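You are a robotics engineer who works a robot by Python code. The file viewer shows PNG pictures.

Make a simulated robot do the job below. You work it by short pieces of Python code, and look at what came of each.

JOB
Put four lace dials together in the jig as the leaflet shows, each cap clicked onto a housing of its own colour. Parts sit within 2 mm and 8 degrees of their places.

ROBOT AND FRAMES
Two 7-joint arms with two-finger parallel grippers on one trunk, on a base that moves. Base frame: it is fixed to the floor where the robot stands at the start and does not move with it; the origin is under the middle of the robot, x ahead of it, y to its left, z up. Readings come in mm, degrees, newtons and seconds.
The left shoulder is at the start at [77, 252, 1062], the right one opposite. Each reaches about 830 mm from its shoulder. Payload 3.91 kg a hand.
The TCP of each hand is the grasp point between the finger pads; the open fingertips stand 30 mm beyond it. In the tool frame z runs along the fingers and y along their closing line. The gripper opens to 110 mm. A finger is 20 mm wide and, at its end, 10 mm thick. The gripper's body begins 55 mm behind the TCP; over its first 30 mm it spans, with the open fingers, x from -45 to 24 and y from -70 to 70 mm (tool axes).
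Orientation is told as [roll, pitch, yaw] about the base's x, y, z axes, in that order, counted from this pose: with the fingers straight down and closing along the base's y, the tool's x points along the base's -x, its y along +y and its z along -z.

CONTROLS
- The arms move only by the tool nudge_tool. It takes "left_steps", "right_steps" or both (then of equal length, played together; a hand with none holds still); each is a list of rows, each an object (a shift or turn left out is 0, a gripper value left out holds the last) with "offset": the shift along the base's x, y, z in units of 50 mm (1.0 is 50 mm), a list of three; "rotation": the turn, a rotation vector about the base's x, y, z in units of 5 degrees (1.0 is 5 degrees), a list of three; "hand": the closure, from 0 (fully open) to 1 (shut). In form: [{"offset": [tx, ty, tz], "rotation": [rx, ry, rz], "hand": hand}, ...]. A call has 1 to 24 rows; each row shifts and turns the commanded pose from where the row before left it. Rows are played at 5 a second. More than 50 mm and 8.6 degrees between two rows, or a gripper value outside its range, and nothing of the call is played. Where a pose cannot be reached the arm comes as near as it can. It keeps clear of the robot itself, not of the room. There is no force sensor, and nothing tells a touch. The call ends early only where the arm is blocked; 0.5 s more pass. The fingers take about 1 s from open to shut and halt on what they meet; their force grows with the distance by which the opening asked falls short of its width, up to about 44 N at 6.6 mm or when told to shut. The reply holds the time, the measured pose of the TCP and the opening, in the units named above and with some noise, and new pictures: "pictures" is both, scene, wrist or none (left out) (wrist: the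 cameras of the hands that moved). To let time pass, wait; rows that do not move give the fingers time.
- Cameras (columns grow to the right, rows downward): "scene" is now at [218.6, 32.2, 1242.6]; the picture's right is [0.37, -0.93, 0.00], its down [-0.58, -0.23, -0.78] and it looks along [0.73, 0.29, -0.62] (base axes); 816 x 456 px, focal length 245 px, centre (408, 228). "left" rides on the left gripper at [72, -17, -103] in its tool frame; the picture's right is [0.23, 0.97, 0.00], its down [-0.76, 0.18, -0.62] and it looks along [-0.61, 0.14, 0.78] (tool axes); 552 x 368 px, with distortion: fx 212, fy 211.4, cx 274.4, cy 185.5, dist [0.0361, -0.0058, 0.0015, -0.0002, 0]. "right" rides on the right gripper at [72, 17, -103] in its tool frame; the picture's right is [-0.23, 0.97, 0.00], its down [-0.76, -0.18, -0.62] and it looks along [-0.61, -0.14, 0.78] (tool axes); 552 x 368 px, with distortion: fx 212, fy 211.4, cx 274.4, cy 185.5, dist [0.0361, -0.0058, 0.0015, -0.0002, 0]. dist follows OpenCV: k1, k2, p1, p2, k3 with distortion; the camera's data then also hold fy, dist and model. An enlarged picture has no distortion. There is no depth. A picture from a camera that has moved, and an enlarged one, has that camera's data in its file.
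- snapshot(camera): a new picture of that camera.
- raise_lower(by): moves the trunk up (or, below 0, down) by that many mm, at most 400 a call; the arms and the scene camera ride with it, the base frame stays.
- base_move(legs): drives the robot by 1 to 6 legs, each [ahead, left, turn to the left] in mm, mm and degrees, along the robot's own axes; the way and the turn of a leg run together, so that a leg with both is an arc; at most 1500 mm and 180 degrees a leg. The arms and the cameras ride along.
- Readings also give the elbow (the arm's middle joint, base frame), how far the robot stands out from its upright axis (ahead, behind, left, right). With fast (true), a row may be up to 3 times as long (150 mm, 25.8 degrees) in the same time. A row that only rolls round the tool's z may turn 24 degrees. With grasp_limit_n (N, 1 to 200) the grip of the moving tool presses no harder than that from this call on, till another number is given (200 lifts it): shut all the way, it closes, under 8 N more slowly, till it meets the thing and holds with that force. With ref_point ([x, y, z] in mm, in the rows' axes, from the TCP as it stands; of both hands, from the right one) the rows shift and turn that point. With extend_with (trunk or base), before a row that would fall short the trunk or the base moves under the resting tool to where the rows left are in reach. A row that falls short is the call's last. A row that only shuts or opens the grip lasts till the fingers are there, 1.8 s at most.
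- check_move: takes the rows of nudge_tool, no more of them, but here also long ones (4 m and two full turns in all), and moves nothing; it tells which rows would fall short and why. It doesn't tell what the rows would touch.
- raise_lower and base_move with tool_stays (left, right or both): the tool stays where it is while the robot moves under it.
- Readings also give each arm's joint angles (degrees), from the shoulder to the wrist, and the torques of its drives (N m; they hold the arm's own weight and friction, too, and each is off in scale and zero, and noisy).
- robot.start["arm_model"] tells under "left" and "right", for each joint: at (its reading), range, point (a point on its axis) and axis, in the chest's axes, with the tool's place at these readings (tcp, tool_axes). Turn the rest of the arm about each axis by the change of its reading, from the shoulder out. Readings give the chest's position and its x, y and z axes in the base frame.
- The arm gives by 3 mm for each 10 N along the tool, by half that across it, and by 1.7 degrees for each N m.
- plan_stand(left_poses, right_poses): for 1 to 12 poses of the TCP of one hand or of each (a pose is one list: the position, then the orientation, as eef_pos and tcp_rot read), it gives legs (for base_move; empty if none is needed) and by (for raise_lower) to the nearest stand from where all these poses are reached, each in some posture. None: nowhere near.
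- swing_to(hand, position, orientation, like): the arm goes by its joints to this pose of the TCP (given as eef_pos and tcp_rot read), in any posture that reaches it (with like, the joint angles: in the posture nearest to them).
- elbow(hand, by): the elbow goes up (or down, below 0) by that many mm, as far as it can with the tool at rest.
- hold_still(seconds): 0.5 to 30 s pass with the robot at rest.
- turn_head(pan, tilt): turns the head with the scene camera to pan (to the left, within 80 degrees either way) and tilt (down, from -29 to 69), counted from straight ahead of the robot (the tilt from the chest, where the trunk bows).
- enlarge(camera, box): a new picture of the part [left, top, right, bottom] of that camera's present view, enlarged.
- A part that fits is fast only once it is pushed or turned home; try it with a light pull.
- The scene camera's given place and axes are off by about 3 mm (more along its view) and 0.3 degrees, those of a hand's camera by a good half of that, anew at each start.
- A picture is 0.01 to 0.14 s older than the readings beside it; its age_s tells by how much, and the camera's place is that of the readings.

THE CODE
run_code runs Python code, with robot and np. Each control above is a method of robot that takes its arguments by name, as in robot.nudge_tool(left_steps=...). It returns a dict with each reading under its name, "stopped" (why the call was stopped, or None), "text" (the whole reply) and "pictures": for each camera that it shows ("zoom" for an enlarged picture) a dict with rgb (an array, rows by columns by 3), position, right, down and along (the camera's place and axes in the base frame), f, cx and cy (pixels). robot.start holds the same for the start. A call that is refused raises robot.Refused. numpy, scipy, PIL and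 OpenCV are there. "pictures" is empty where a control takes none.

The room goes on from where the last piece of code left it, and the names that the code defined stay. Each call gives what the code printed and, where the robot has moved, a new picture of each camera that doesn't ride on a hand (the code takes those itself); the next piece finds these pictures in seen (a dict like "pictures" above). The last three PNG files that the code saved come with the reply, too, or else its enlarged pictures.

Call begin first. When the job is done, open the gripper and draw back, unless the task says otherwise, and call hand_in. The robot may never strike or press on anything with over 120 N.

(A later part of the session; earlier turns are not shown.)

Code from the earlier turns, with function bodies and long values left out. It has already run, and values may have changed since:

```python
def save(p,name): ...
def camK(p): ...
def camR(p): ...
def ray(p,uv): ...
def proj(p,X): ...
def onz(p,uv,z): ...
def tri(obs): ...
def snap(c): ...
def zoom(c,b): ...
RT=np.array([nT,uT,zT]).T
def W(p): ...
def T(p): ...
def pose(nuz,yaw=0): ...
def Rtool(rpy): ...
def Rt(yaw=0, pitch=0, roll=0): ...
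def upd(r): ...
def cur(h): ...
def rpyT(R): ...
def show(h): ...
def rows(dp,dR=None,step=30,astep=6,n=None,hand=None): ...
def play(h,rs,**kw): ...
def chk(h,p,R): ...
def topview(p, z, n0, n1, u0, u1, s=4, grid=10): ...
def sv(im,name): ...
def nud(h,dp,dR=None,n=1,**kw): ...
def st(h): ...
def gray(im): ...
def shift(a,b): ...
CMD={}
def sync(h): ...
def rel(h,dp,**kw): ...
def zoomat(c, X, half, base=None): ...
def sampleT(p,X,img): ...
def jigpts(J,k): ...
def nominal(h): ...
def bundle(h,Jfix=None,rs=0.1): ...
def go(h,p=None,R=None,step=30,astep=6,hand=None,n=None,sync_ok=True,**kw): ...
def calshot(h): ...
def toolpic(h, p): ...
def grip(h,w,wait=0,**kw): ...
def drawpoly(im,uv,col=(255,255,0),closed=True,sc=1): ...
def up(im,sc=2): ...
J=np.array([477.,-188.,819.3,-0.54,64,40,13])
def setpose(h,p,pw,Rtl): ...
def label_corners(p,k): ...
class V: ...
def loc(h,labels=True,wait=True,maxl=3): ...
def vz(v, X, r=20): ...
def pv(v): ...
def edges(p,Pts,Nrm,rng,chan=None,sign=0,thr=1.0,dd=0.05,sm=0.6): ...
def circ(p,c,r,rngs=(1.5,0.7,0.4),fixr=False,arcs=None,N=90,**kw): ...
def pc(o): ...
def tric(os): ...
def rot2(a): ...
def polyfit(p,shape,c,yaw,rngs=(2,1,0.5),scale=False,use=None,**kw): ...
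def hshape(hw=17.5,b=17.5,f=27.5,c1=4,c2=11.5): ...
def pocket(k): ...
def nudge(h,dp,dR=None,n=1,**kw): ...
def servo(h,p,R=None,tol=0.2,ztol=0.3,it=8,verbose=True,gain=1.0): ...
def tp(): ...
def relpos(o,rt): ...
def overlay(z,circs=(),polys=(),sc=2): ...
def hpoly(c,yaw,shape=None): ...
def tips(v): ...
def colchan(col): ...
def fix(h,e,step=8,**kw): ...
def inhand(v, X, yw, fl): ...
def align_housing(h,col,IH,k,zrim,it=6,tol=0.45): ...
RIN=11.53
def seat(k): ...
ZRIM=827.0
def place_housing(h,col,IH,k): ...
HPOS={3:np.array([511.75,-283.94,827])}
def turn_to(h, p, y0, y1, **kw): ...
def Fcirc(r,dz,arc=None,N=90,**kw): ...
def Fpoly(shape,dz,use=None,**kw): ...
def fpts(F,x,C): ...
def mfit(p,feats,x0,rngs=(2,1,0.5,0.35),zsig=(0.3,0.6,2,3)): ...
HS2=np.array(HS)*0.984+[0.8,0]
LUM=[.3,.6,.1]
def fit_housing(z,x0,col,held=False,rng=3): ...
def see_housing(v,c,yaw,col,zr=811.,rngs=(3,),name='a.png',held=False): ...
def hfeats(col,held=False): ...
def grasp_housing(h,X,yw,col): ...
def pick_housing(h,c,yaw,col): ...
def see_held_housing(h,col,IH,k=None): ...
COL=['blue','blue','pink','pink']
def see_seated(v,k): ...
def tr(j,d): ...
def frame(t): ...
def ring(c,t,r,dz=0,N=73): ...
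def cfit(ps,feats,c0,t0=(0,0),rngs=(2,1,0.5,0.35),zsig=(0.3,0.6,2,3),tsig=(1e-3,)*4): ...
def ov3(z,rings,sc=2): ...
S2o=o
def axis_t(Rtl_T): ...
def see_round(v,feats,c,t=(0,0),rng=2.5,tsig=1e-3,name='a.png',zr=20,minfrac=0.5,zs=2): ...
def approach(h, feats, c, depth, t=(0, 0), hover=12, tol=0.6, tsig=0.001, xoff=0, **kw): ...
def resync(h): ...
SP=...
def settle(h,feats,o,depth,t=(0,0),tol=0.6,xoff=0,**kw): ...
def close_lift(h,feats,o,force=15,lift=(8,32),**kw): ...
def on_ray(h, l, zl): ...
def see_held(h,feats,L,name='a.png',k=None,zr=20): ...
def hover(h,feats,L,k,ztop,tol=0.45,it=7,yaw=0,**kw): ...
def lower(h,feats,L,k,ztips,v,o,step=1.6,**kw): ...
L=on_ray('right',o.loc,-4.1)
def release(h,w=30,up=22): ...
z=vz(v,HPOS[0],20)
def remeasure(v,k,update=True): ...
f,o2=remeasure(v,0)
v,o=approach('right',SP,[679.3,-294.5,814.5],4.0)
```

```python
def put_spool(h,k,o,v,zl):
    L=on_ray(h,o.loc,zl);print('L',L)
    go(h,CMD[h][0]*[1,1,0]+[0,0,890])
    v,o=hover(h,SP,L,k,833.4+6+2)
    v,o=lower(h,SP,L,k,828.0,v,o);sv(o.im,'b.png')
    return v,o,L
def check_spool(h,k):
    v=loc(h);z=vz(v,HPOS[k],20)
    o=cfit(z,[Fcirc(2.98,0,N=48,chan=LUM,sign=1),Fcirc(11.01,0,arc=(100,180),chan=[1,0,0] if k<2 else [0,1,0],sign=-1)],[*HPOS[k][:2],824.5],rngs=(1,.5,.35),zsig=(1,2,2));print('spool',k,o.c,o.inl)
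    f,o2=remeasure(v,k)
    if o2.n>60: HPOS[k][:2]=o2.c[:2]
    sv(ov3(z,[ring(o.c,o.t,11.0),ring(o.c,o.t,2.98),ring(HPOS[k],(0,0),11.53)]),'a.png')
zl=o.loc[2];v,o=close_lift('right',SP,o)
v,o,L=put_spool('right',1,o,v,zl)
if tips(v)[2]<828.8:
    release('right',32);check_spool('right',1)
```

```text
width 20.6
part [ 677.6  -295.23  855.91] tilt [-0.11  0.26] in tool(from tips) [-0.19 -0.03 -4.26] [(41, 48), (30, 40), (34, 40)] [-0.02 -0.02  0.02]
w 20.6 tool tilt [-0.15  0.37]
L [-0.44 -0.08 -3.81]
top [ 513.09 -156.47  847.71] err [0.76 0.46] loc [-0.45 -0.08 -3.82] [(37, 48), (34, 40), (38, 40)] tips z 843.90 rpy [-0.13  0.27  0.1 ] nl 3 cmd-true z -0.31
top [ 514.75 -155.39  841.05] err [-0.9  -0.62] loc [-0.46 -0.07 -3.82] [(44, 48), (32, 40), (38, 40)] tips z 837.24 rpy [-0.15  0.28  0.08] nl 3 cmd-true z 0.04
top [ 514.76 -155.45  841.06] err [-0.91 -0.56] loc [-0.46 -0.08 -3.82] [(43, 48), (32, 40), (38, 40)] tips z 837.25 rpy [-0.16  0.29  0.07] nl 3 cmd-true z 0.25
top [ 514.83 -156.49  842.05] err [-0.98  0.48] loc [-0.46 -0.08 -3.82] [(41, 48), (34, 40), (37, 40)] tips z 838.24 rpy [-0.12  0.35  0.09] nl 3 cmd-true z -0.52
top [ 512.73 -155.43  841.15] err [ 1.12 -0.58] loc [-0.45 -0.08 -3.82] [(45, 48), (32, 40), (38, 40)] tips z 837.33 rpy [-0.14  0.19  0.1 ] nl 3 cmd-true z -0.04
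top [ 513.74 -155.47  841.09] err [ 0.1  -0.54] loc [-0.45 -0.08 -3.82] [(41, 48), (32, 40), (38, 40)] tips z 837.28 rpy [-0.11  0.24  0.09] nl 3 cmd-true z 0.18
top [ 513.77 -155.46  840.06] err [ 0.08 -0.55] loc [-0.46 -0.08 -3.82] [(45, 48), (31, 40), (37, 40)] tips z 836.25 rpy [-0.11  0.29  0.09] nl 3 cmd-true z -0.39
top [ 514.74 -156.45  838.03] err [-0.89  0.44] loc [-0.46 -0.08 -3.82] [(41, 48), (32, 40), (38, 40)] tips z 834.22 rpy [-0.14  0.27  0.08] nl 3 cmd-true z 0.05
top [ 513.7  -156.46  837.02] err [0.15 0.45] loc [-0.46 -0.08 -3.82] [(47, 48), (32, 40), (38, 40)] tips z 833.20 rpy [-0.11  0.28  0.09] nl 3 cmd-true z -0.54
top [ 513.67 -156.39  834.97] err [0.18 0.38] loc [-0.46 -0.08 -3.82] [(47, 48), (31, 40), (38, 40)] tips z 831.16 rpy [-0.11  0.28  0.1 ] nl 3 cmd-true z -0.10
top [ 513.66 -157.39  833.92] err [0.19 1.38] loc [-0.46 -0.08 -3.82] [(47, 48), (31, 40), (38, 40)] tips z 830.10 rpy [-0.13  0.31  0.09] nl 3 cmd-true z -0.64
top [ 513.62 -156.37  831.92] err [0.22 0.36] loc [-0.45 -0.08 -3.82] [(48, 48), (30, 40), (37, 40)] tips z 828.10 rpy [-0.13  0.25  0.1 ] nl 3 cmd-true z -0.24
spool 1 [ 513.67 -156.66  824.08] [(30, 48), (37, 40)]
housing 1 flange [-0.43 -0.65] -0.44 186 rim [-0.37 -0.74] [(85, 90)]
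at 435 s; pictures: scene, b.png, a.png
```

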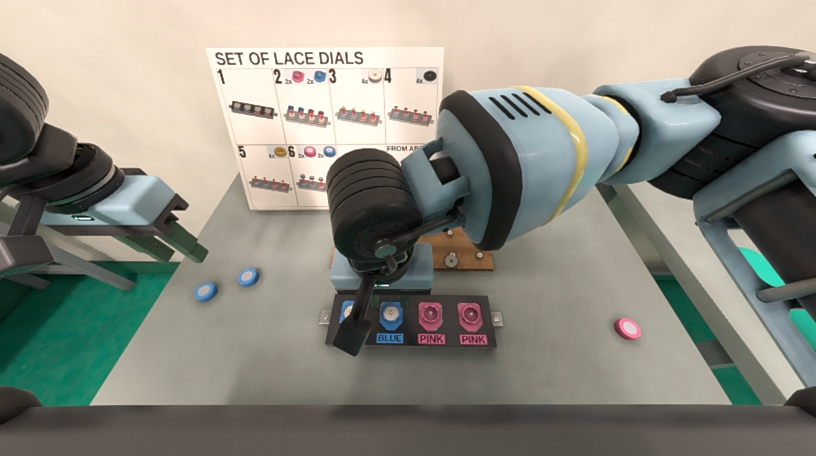

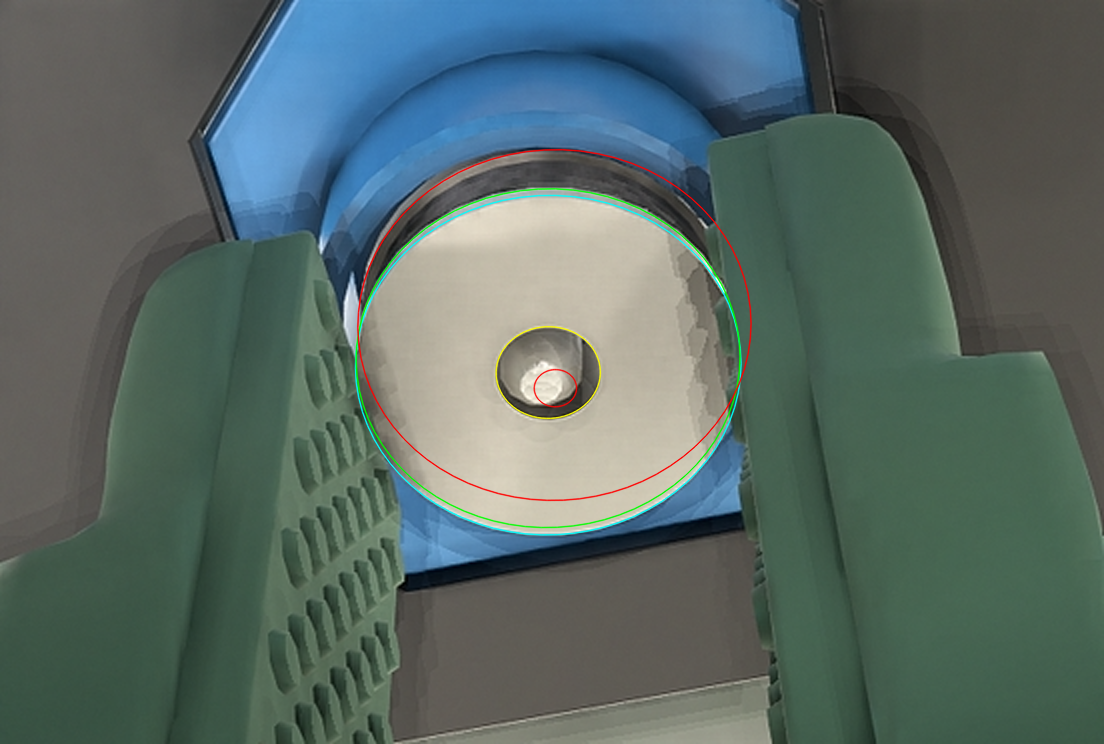

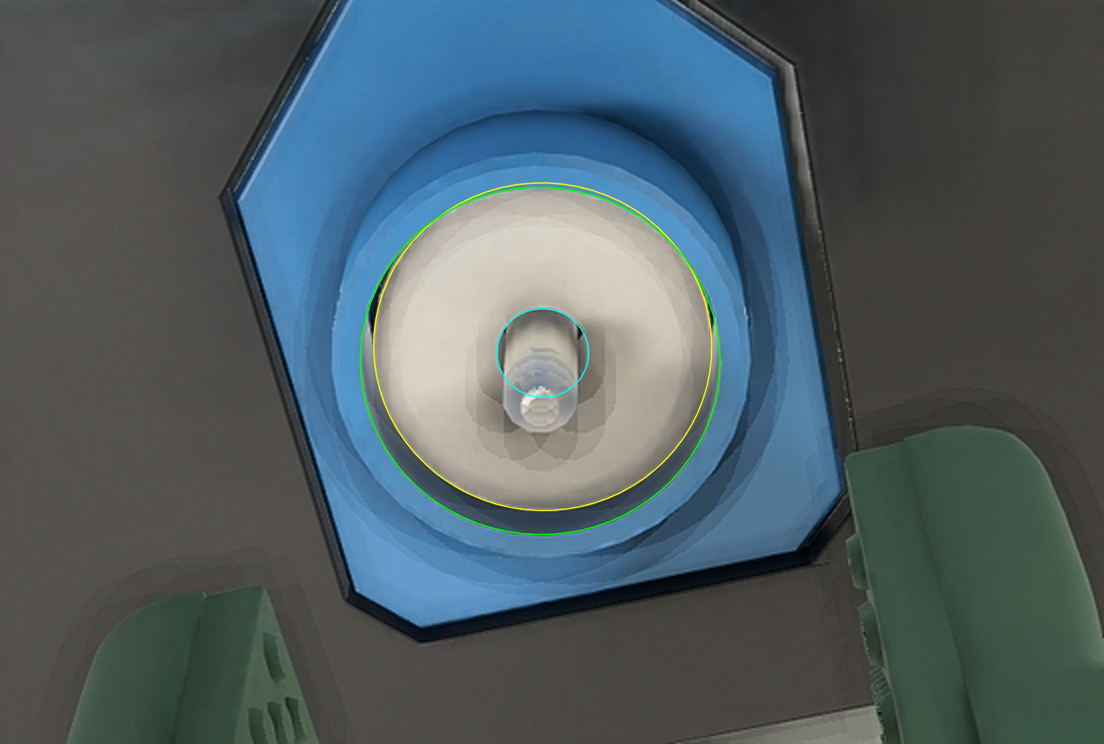

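```python
go('right',[540,-200,900])
nrm=np.r_[S2o.t,1];nrm/=np.linalg.norm(nrm);psi=np.degrees(np.arctan2(-nrm[1],-nrm[0]));th=np.degrees(np.arccos(nrm[2]));print(psi,th)
R2=Rt(psi,-th);print(RT.T@R2[:,2],-nrm)
for d in (70,26): print(chk('right',S2o.c+nrm*d,R2))
show('right')
```

```text
-24.353314642218383 32.18142416713447
[ 0.49 -0.22 -0.85] [ 0.49 -0.22 -0.85]
every row is in reach
every row is in reach
right pos [ 542.11 -196.67  899.3 ] rpy [-0.   0.3  0. ] w 32.0 q [130.2, 16.5, -93.1, 118.9, -83.3, 85.5, -77.8] stop None
at 436 s; pictures: scene
```

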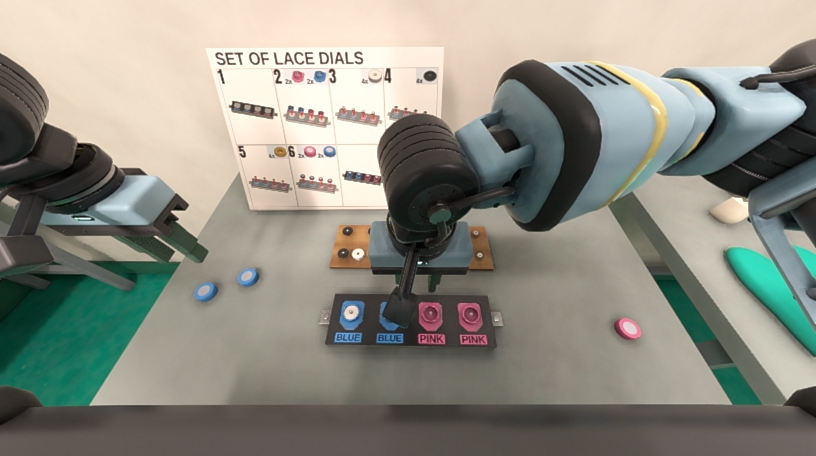

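```python
grip('right',30)
go('right',S2o.c+nrm*75,R2,astep=5);go('right',S2o.c+nrm*48,R2,step=12);show('right')
v=loc('right',labels=False)
o=see_round(v,SP,S2o.c,S2o.t,tsig=0.1);print(np.degrees(np.arctan(axis_t(v.RTl))))
save(v.base,'b.png')
```

```text
right pos [ 586.78 -254.33  860.7 ] rpy [  0.1 -32.1 -24.3] w 32.5 q [136.5, 13.7, -109.7, 128.0, -110.3, 93.0, -40.0] stop None
part [ 610.6  -262.7   819.56] tilt [-31.66  16.04] in tool(from tips) [ 0.04  0.61 17.83] [(18, 48), (37, 40), (34, 40)] [-0.19 -0.    0.01]
[-29.71  14.45]
at 441 s; pictures: scene, a.png, b.png
```

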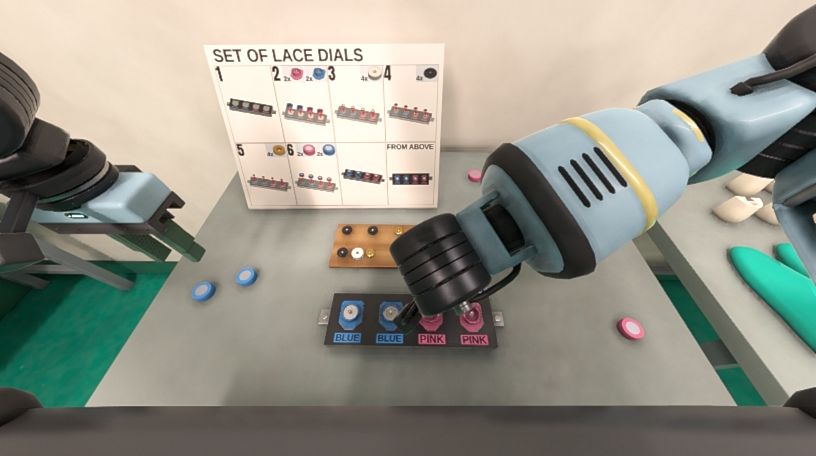

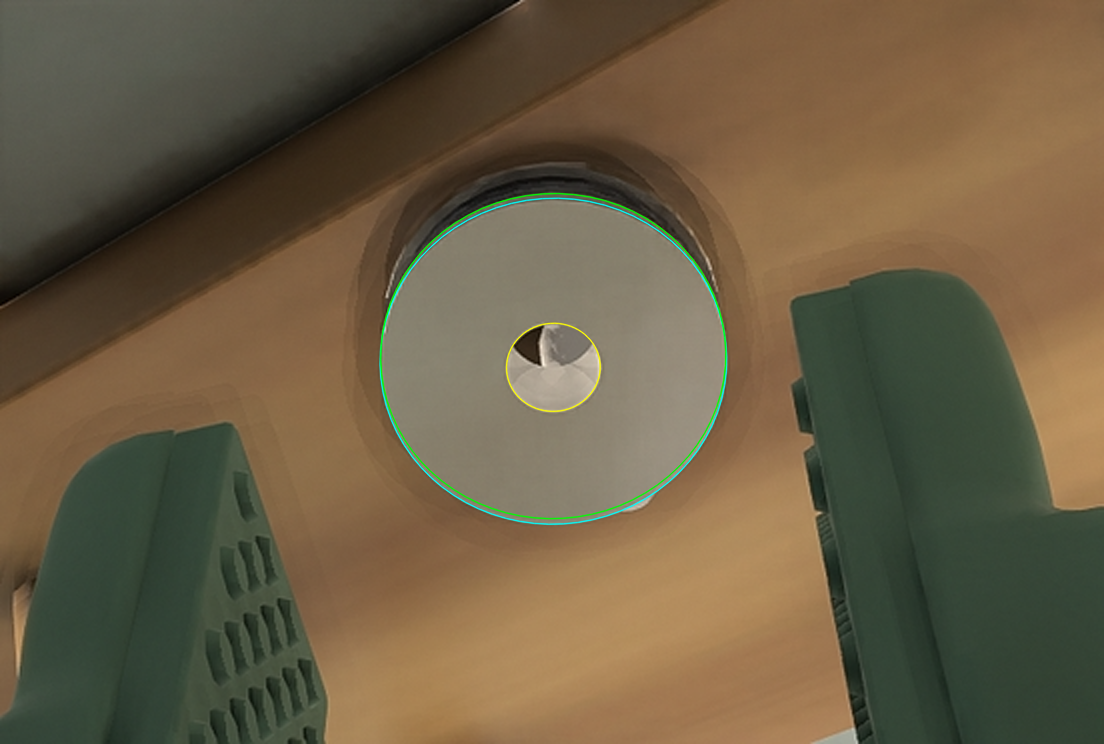

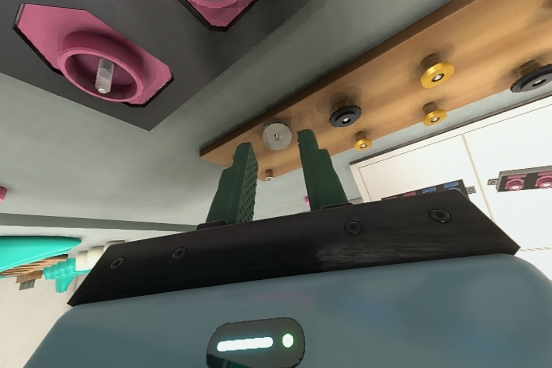

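```python
t2=np.tan(np.radians([-31,15.3]));nrm=np.r_[t2,1];nrm/=np.linalg.norm(nrm);psi=np.degrees(np.arctan2(-nrm[1],-nrm[0]));th=np.degrees(np.arccos(nrm[2]));print(psi,th)
go('right',R=Rt(psi,-th))
v,o=approach('right',SP,o.c,3.8,t=t2)
```

```text
-24.479553180928573 33.43307861654949
part [ 611.63 -261.    819.04] tilt [-31.01  15.31] in tool(from tips) [ 1.24  0.64 18.16] [(14, 48), (38, 40), (36, 40)] [-0.22  0.    0.02]
part [ 611.56 -261.88  819.19] tilt [-31.01  15.31] in tool(from tips) [ 0.16 -0.45 12.14] [(15, 48), (40, 40), (40, 40)] [-0.2   0.    0.02]
part [ 611.68 -261.55  819.15] tilt [-31.01  15.31] in tool(from tips) [ 0.6  -0.84  1.38] [(13, 48), (40, 40), (40, 40)] [-0.21 -0.    0.01]
part [ 611.57 -261.61  819.16] tilt [-31.    15.31] in tool(from tips) [-0.12 -0.22 -2.87] [(11, 48), (40, 40), (40, 40)] [-0.21  0.   -0.  ]
part [ 611.06 -261.56  819.99] tilt [-31.01  15.31] in tool(from tips) [ 1.11  0.3  -3.65] [(8, 48), (39, 40), (40, 40)] [-0.22  0.01  0.01]
part [ 611.28 -262.27  819.2 ] tilt [-31.01  15.31] in tool(from tips) [ 0.12  0.01 -3.61] [(10, 48), (39, 40), (40, 40)] [-0.22  0.    0.01]
at 448 s; pictures: scene, a.png
```

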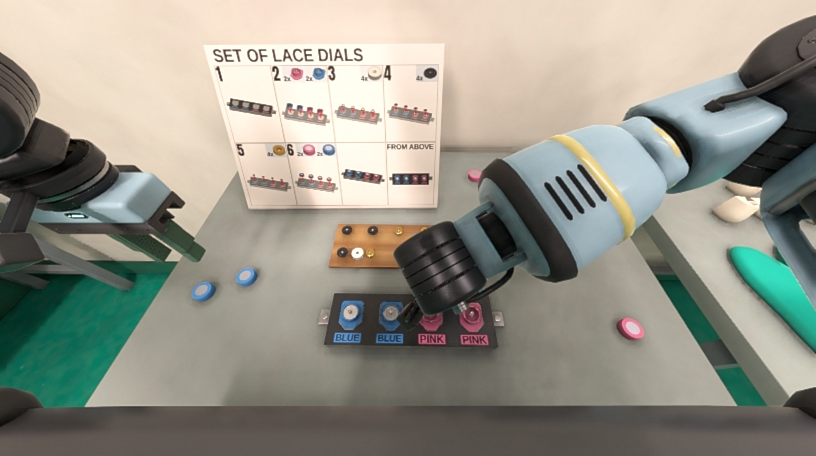

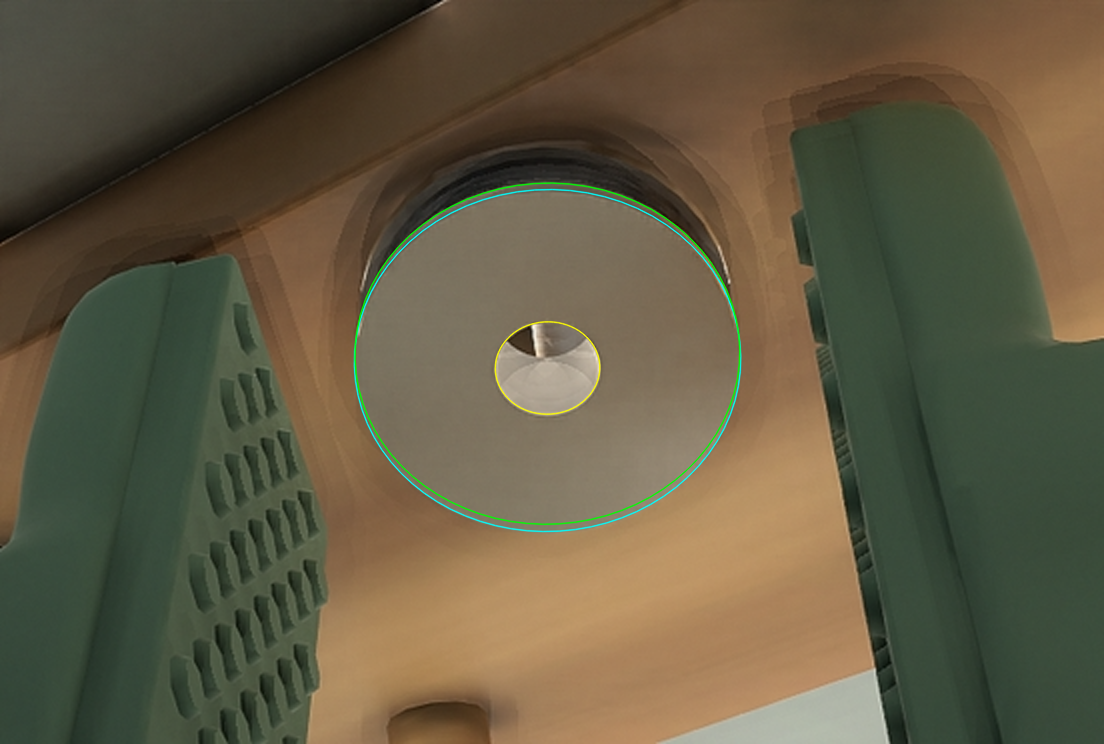

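```python
zl=o.loc[2];v,o=close_lift('right',SP,o)
go('right',[560,-230,895],Rt(0),astep=5)
v=loc('right');o=see_round(v,SP,tips(v)+v.RTl@o.loc,axis_t(v.RTl),rng=1,tsig=0.1);print(np.degrees(np.arctan(axis_t(v.RTl))))
```

```text
width 19.9
part [ 610.01 -262.1   857.73] tilt [-32.28  16.45] in tool(from tips) [-1.08 -0.31 -0.94] [(14, 48), (13, 40), (33, 40)] [-0.1   0.02  0.  ]
Traceback (most recent call last):
  File "code62", line 2, in <module>
    zl=o.loc[2];v,o=close_lift('right',SP,o)
                    ~~~~~~~~~~^^^^^^^^^^^^^^
  File "code53", line 16, in close_lift
    o2=see_round(v,feats,tips(v)+v.RTl@l,axis_t(v.RTl),rng=1.5,tsig=0.1,**kw);print('w',ST['r'][h+'_gripper_width'],'tool tilt',np.degrees(np.arctan(axis_t(v.RTl))))
  File "code52", line 10, in see_round
    assert o.n>minfrac*o.N,'poor fit'
           ^^^^^^^^^^^^^^^
AssertionError: poor fit
at 453 s; pictures: scene, a.png
```

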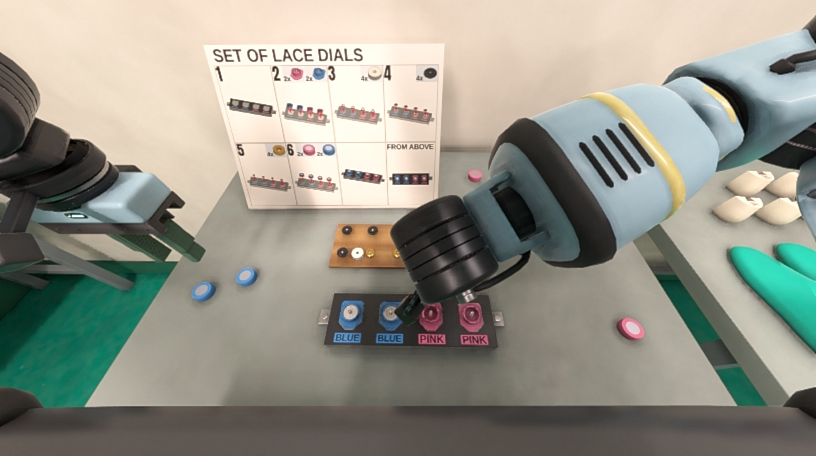

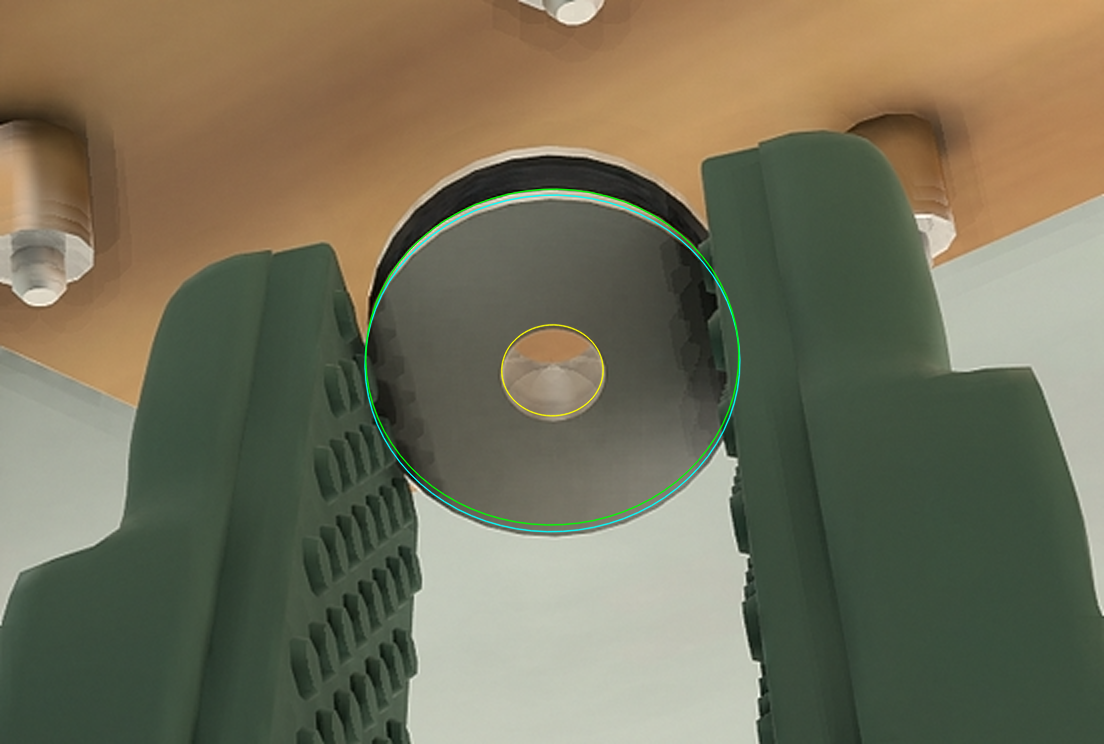

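```python
go('right',[530,-222,890],Rt(0),astep=5)
v=loc('right');o=see_round(v,SP,tips(v)+v.RTl@[0.1,0,-3.7],axis_t(v.RTl),rng=1,tsig=0.1,minfrac=0.2);print(np.degrees(np.arctan(axis_t(v.RTl))))
```

```text
part [ 529.03 -223.69  860.69] tilt [-0.4  0.7] in tool(from tips) [ 0.18  0.   -3.72] [(48, 48), (25, 40), (33, 40)] [-0.03 -0.03  0.04]
[0.04 0.11]
at 456 s; pictures: scene, a.png
```

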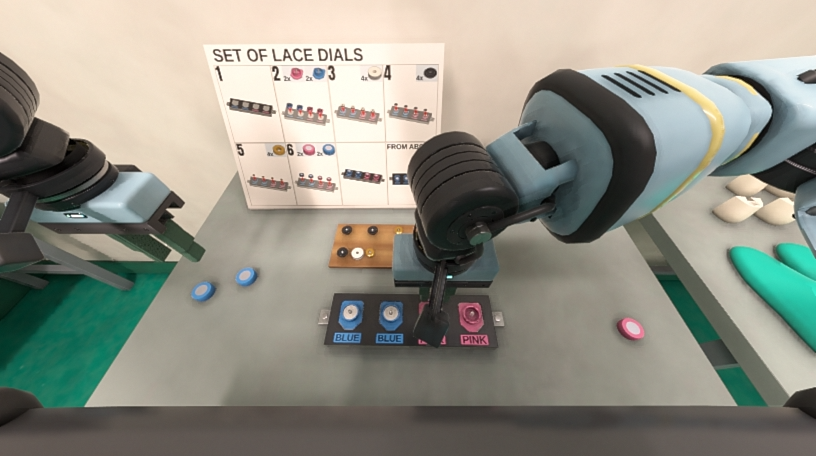

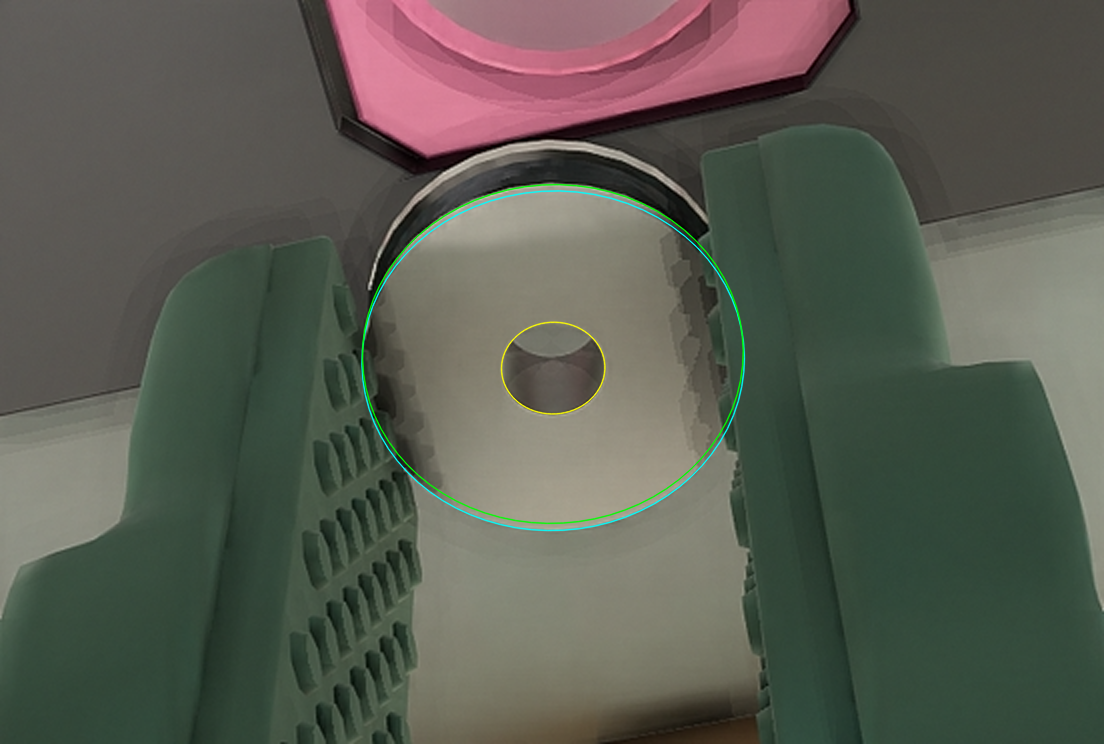

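```python
v,o,L=put_spool('right',2,o,v,zl)
if tips(v)[2]<828.8:
    release('right',32);check_spool('right',2)
    grip('right',30);go('right',[540,-200,895]);go('right',[627,-80,880],Rt(-90));show('right')
    v=loc('right');pv(v);z=vz(v,[627,-78,815],40);sv(np.hstack([topview(z,814.5,595,660,-120,-35,s=7),topview(z,821,595,660,-120,-35,s=7)]),'c.png')
```

```text
L [ 0.12 -0.01 -3.61]
top [ 512.04 -221.45  846.56] err [0.9 1.8] loc [ 0.11 -0.04 -3.61] [(30, 48), (31, 40), (34, 40)] tips z 842.95 rpy [-0.06 -0.06 -0.22] nl 3 cmd-true z 0.84
top [ 513.04 -219.43  841.51] err [-0.1  -0.22] loc [ 0.11 -0.04 -3.61] [(33, 48), (30, 40), (34, 40)] tips z 837.90 rpy [-0.04 -0.   -0.23] nl 3 cmd-true z 0.73
top [ 512.99 -219.45  839.46] err [-0.05 -0.2 ] loc [ 0.11 -0.04 -3.61] [(35, 48), (31, 40), (34, 40)] tips z 835.85 rpy [-0.07 -0.   -0.25] nl 3 cmd-true z 1.18
top [ 513.6  -219.43  837.08] err [-0.66 -0.22] loc [ 0.11 -0.03 -3.61] [(41, 48), (30, 40), (32, 40)] tips z 833.47 rpy [-0.06  0.01 -0.24] nl 3 cmd-true z 1.96
top [ 512.53 -218.43  836.05] err [ 0.41 -1.22] loc [ 0.12 -0.03 -3.61] [(47, 48), (29, 40), (33, 40)] tips z 832.43 rpy [-0.08  0.04 -0.22] nl 3 cmd-true z 1.40
top [ 511.61 -218.97  834.53] err [ 1.33 -0.68] loc [ 0.11 -0.03 -3.61] [(47, 48), (29, 40), (33, 40)] tips z 830.92 rpy [-0.09  0.06 -0.24] nl 3 cmd-true z 1.31
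top [ 512.59 -219.98  833.58] err [0.35 0.33] loc [ 0.11 -0.03 -3.61] [(48, 48), (31, 40), (33, 40)] tips z 829.96 rpy [-0.02 -0.03 -0.23] nl 3 cmd-true z 0.67
top [ 513.61 -219.96  831.58] err [-0.67  0.31] loc [ 0.13 -0.03 -3.62] [(44, 48), (30, 40), (33, 40)] tips z 827.97 rpy [-0.06 -0.03 -0.23] nl 3 cmd-true z 1.06
spool 2 [ 513.62 -220.49  823.86] [(33, 48), (29, 40)]
housing 2 flange [ 0.31 -0.46] -0.5 184 rim [ 0.43 -0.45] [(82, 90)]
right pos [626.85 -78.53 879.  ] rpy [ -0.2   0.  -90. ] w 31.0 q [132.2, -4.7, -99.6, 82.8, -78.6, 81.1, -3.7] stop None
right true [626.59 -78.68 878.84] rpy [ -0.29   0.01 -89.97] read [626.8  -78.77 878.8 ] cmd [627. -80. 880.] nl 1 0.011373223665218899
at 474 s; pictures: scene, b.png, a.png, c.png
```

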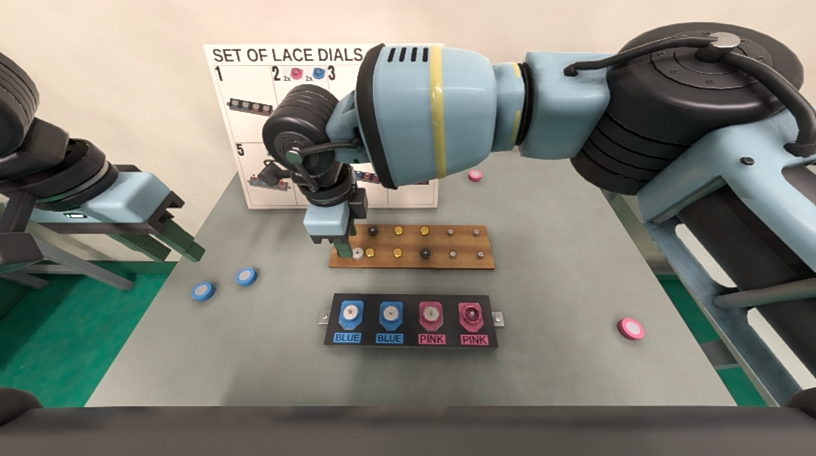

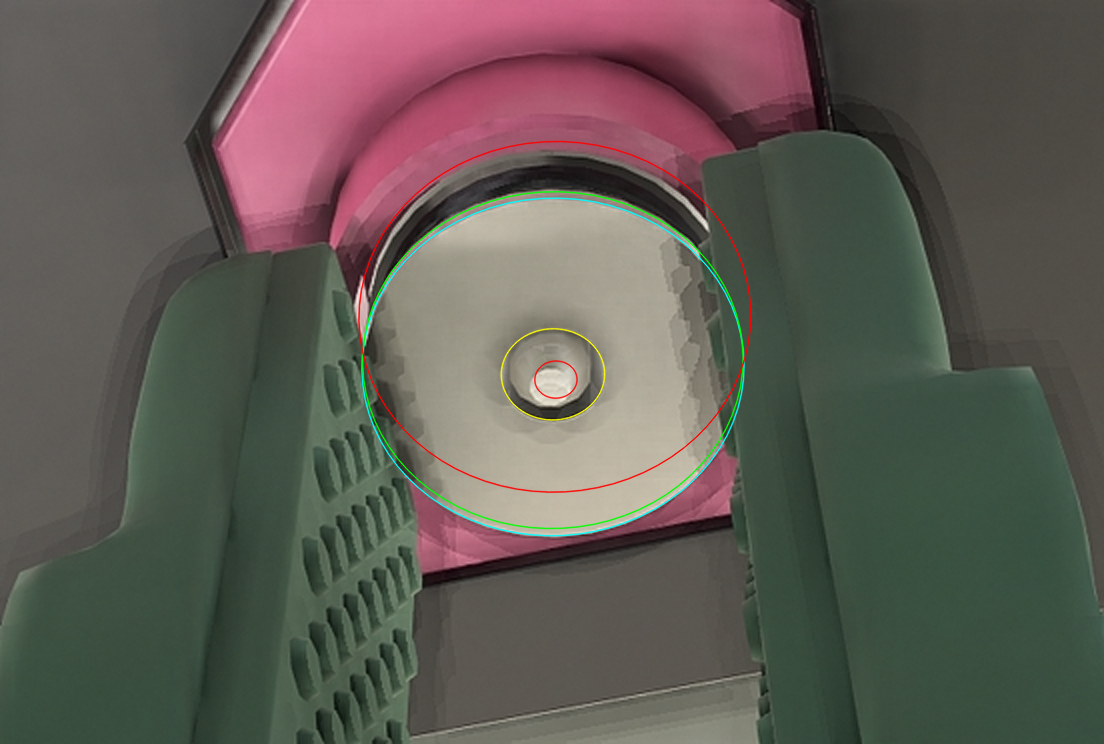

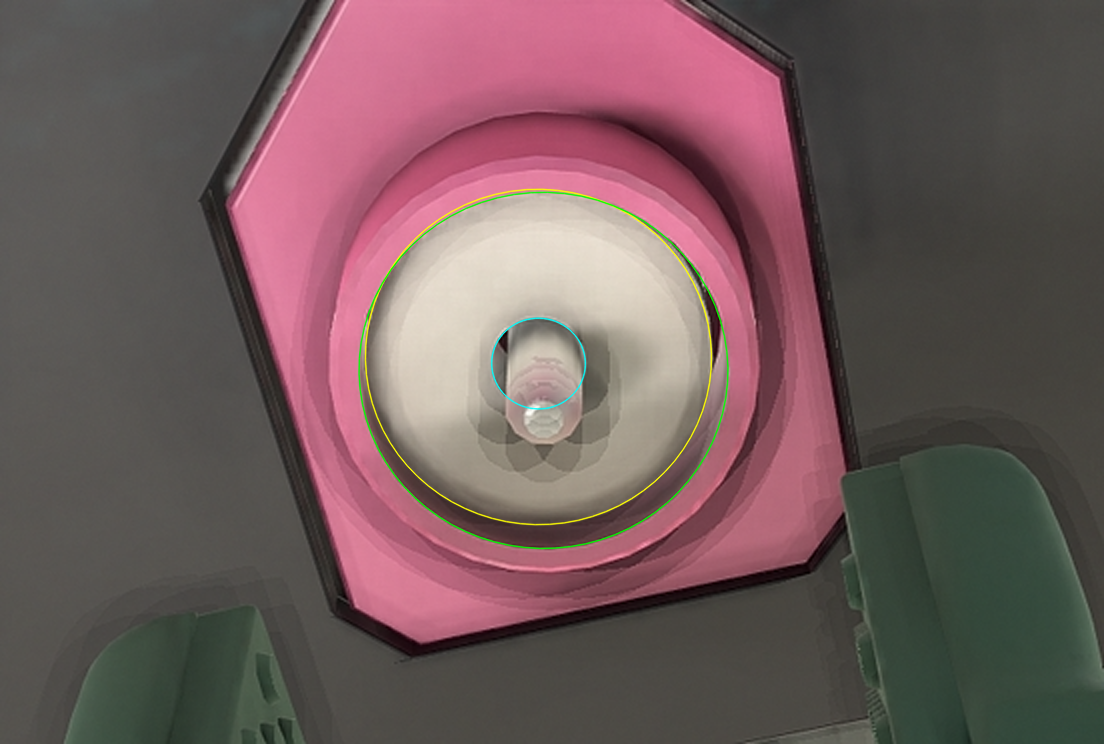

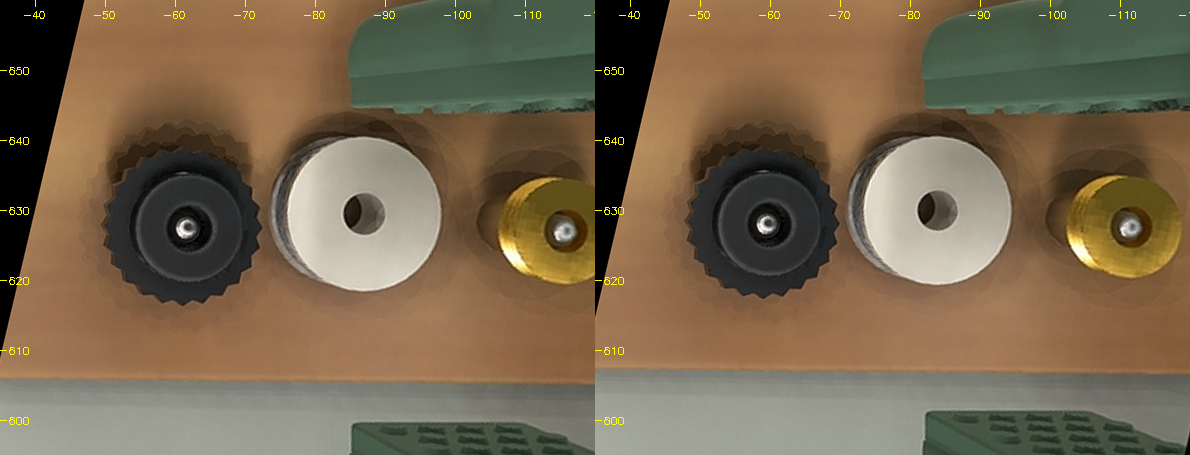

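```python
go('right',[629.5,-87,860],step=12)
v,o=approach('right',SP,[629.5,-87,814.5],3.9,minfrac=0.4)
```

```text
part [630.08 -86.7  813.44] tilt [-0.01 -0.01] in tool(from tips) [ 0.1   0.76 14.41] [(31, 48), (40, 40), (25, 40)] [ 0.04  0.01 -0.16]
part [630.25 -87.51 813.63] tilt [-0.01 -0.01] in tool(from tips) [ 0.13 -0.24  2.14] [(25, 48), (40, 40), (23, 40)] [ 0.04  0.01 -0.17]
part [629.89 -88.2  812.98] tilt [ 0.   -0.02] in tool(from tips) [-0.27 -0.31 -1.67] [(23, 48), (40, 40), (34, 40)] [ 0.12  0.01 -0.04]
part [629.79 -86.62 813.21] tilt [-0.   -0.02] in tool(from tips) [-0.35 -0.35 -3.59] [(24, 48), (40, 40), (33, 40)] [ 0.14  0.01 -0.03]
at 479 s; pictures: scene, a.png
```

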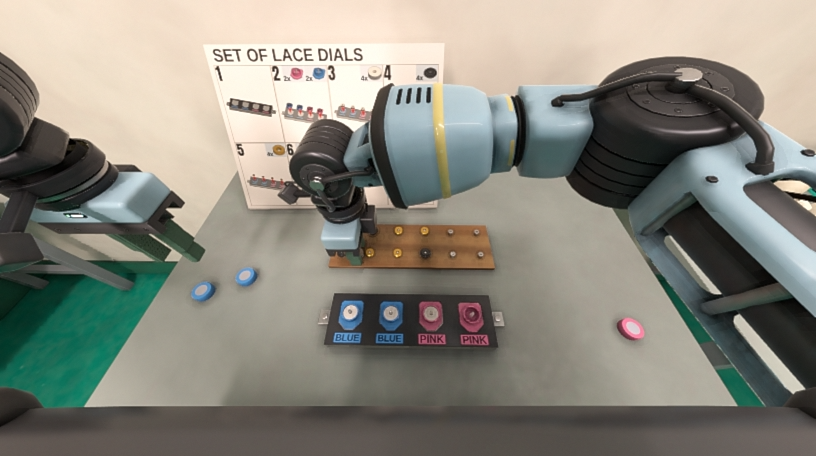

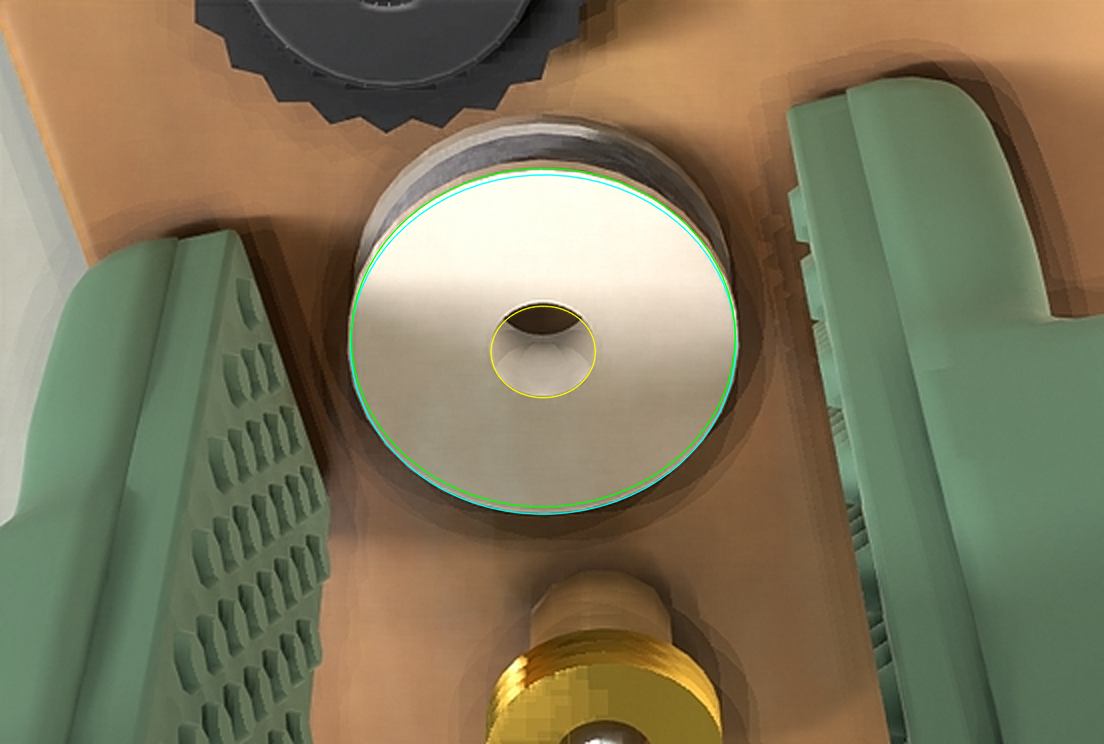

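```python
l0=o.loc.copy()
v,o=close_lift('right',SP,o,minfrac=0.1)
go('right',CMD['right'][0]*[1,1,0]+[0,0,890]);go('right',[530,-284,890],Rt(0))
v=loc('right');o=see_round(v,SP,tips(v)+v.RTl@on_ray('right',l0*[1,0,1],-4.6),axis_t(v.RTl),rng=1,tsig=0.1,minfrac=0.5)
v,o,L=put_spool('right',3,o,v,o.loc[2])
if tips(v)[2]<828.8:
    release('right',32);check_spool('right',3)
```

```text
width 21.0
part [629.6  -87.28 853.22] tilt [-2.05  3.07] in tool(from tips) [ 0.05 -0.23 -4.1 ] [(43, 48), (26, 40), (38, 40)] [-0.01 -0.05  0.03]
w 21.0 tool tilt [0.04 0.01]
part [ 528.98 -283.29  867.86] tilt [-0.2   0.11] in tool(from tips) [ 0.8  -0.05 -5.49] [(48, 48), (30, 40), (35, 40)] [-0.04 -0.02  0.03]
L [ 0.8  -0.05 -5.49]
top [ 511.86 -284.16  848.34] err [-0.15  0.23] loc [ 0.79 -0.05 -5.49] [(28, 48), (34, 40), (40, 40)] tips z 842.85 rpy [ 0.02  0.13 -0.17] nl 3 cmd-true z -0.93
top [ 511.49 -283.74  841.9 ] err [ 0.22 -0.19] loc [ 0.79 -0.04 -5.49] [(34, 48), (33, 40), (39, 40)] tips z 836.41 rpy [ 0.02  0.18 -0.15] nl 3 cmd-true z -1.43
top [ 511.54 -283.72  839.81] err [ 0.17 -0.21] loc [ 0.79 -0.04 -5.49] [(35, 48), (34, 40), (39, 40)] tips z 834.32 rpy [ 0.03  0.23 -0.16] nl 3 cmd-true z -0.94
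top [ 511.5  -283.72  838.77] err [ 0.21 -0.21] loc [ 0.78 -0.05 -5.49] [(39, 48), (33, 40), (39, 40)] tips z 833.28 rpy [ 0.05  0.24 -0.16] nl 3 cmd-true z -1.50
top [ 511.49 -284.71  836.85] err [0.22 0.78] loc [ 0.78 -0.05 -5.49] [(44, 48), (35, 40), (39, 40)] tips z 831.35 rpy [ 0.02  0.18 -0.17] nl 3 cmd-true z -1.18
top [ 510.99 -284.12  835.61] err [0.72 0.19] loc [ 0.78 -0.05 -5.49] [(47, 48), (35, 40), (39, 40)] tips z 830.12 rpy [ 0.02  0.15 -0.15] nl 3 cmd-true z -1.54
top [ 511.05 -284.18  834.09] err [0.66 0.25] loc [ 0.78 -0.05 -5.49] [(48, 48), (35, 40), (39, 40)] tips z 828.60 rpy [ 0.03  0.19 -0.17] nl 3 cmd-true z -1.62
spool 3 [ 511.45 -284.31  823.81] [(34, 48), (29, 40)]
housing 3 flange [-0.25 -0.15] -0.39 186 rim [-0.34 -0.14] [(83, 90)]
at 500 s; pictures: scene, b.png, a.png
```

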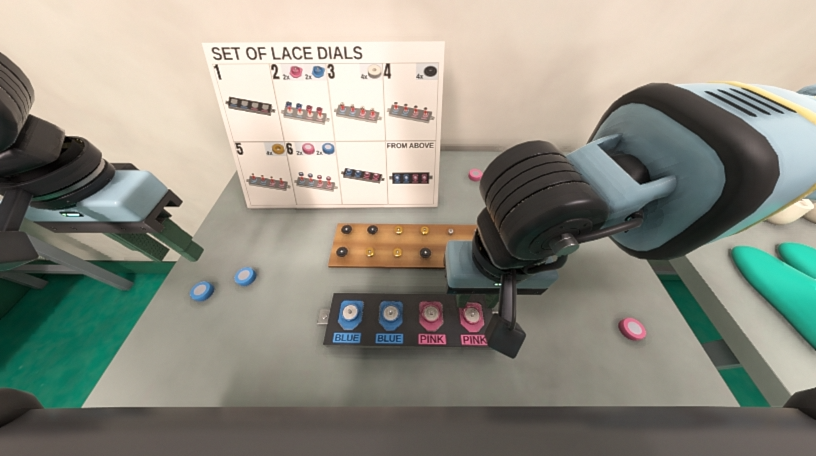

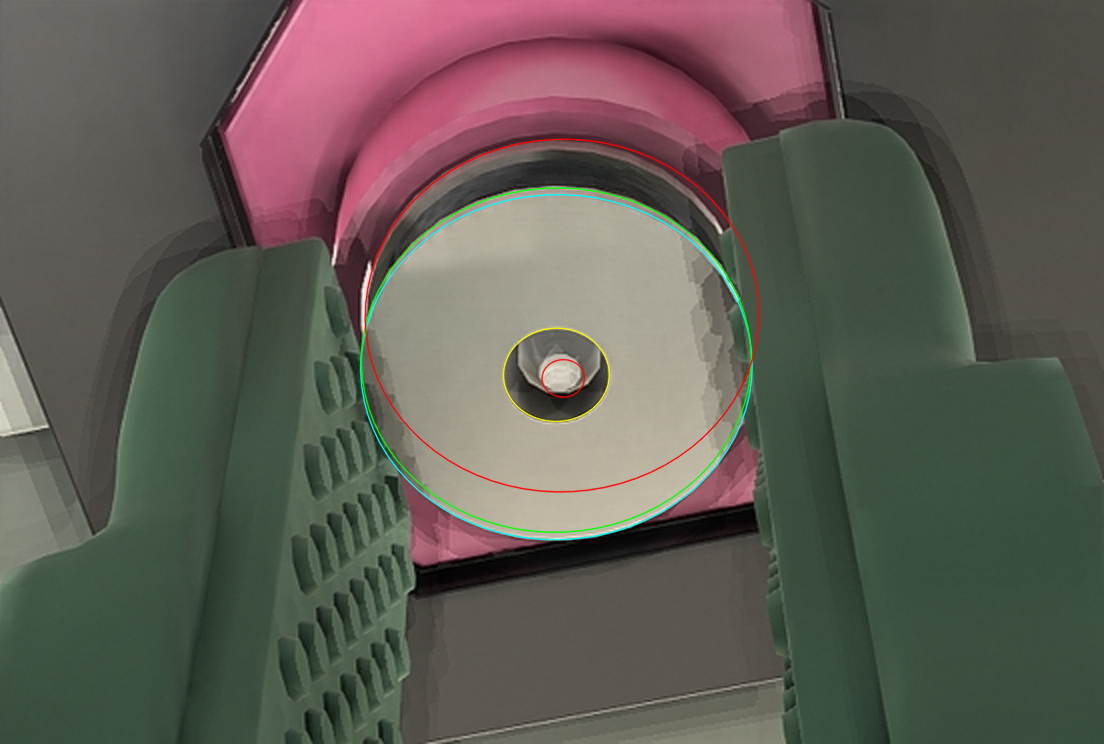

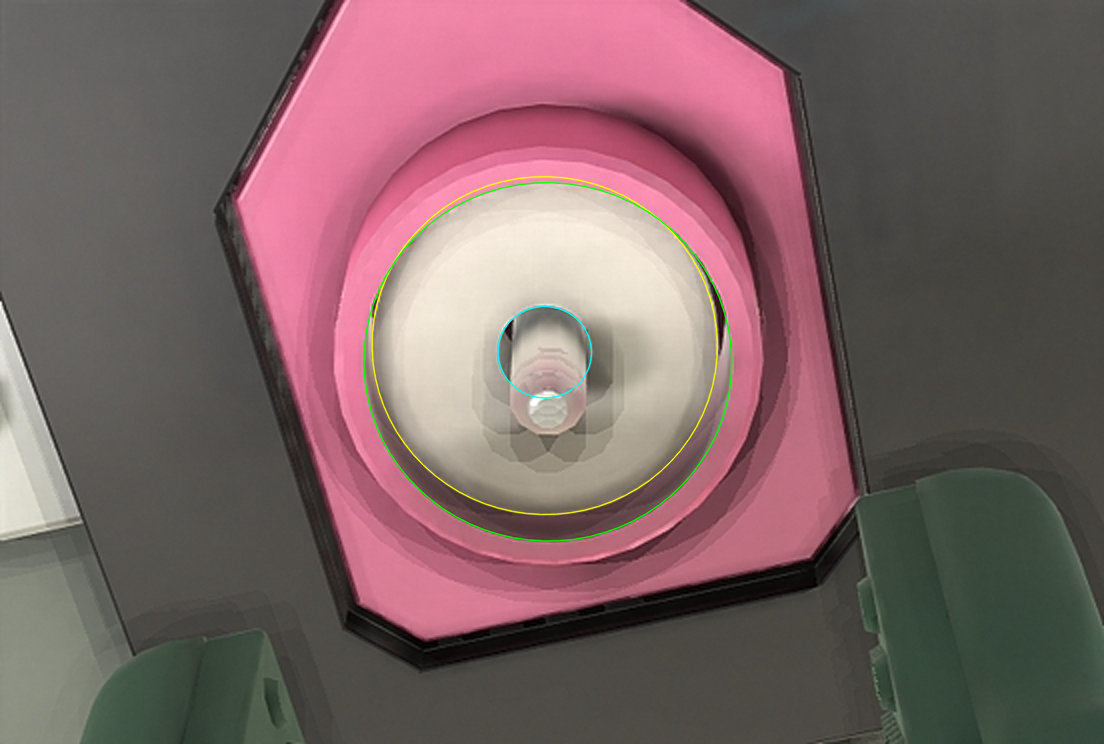

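```python
grip('right',110)
WV=[]
for p,y,pi in [([545,-200,890],0,0),([590,-200,885],-75,0),([590,-170,885],65,0),([575,-190,875],0,-22)]:
    go('right',p,Rt(y,pi));v=loc('right');pv(v)
    WV.append((v,[vz(v,X,14) for X in ([626.5,-215,820],[627,-163,820])]))
sv(np.vstack([np.hstack([zs[0]['rgb'] for v,zs in WV[i:i+2]]) for i in (0,2)]),'a.png')
sv(np.vstack([np.hstack([zs[1]['rgb'] for v,zs in WV[i:i+2]]) for i in (0,2)]),'b.png')
```

```text
right true [ 546.91 -200.87  892.24] rpy [ 0.01  0.23 -0.16] read [ 547.01 -199.9   892.51] cmd [ 545. -200.  890.] nl 2 0.014942519978021663
right true [ 590.57 -200.13  885.16] rpy [ -0.33  -0.05 -75.08] read [ 590.77 -199.02  884.79] cmd [ 590. -200.  885.] nl 2 0.027592301664628973
right true [ 588.77 -168.6   885.91] rpy [-0.24 -0.12 64.94] read [ 588.33 -166.56  886.02] cmd [ 590. -170.  885.] nl 1 0.006779052531978999
right true [ 574.18 -188.13  875.28] rpy [  0.15 -21.98  -0.19] read [ 574.18 -188.13  875.28] cmd [ 575. -190.  875.] nl 0 None
at 515 s; pictures: scene, a.png, b.png
```

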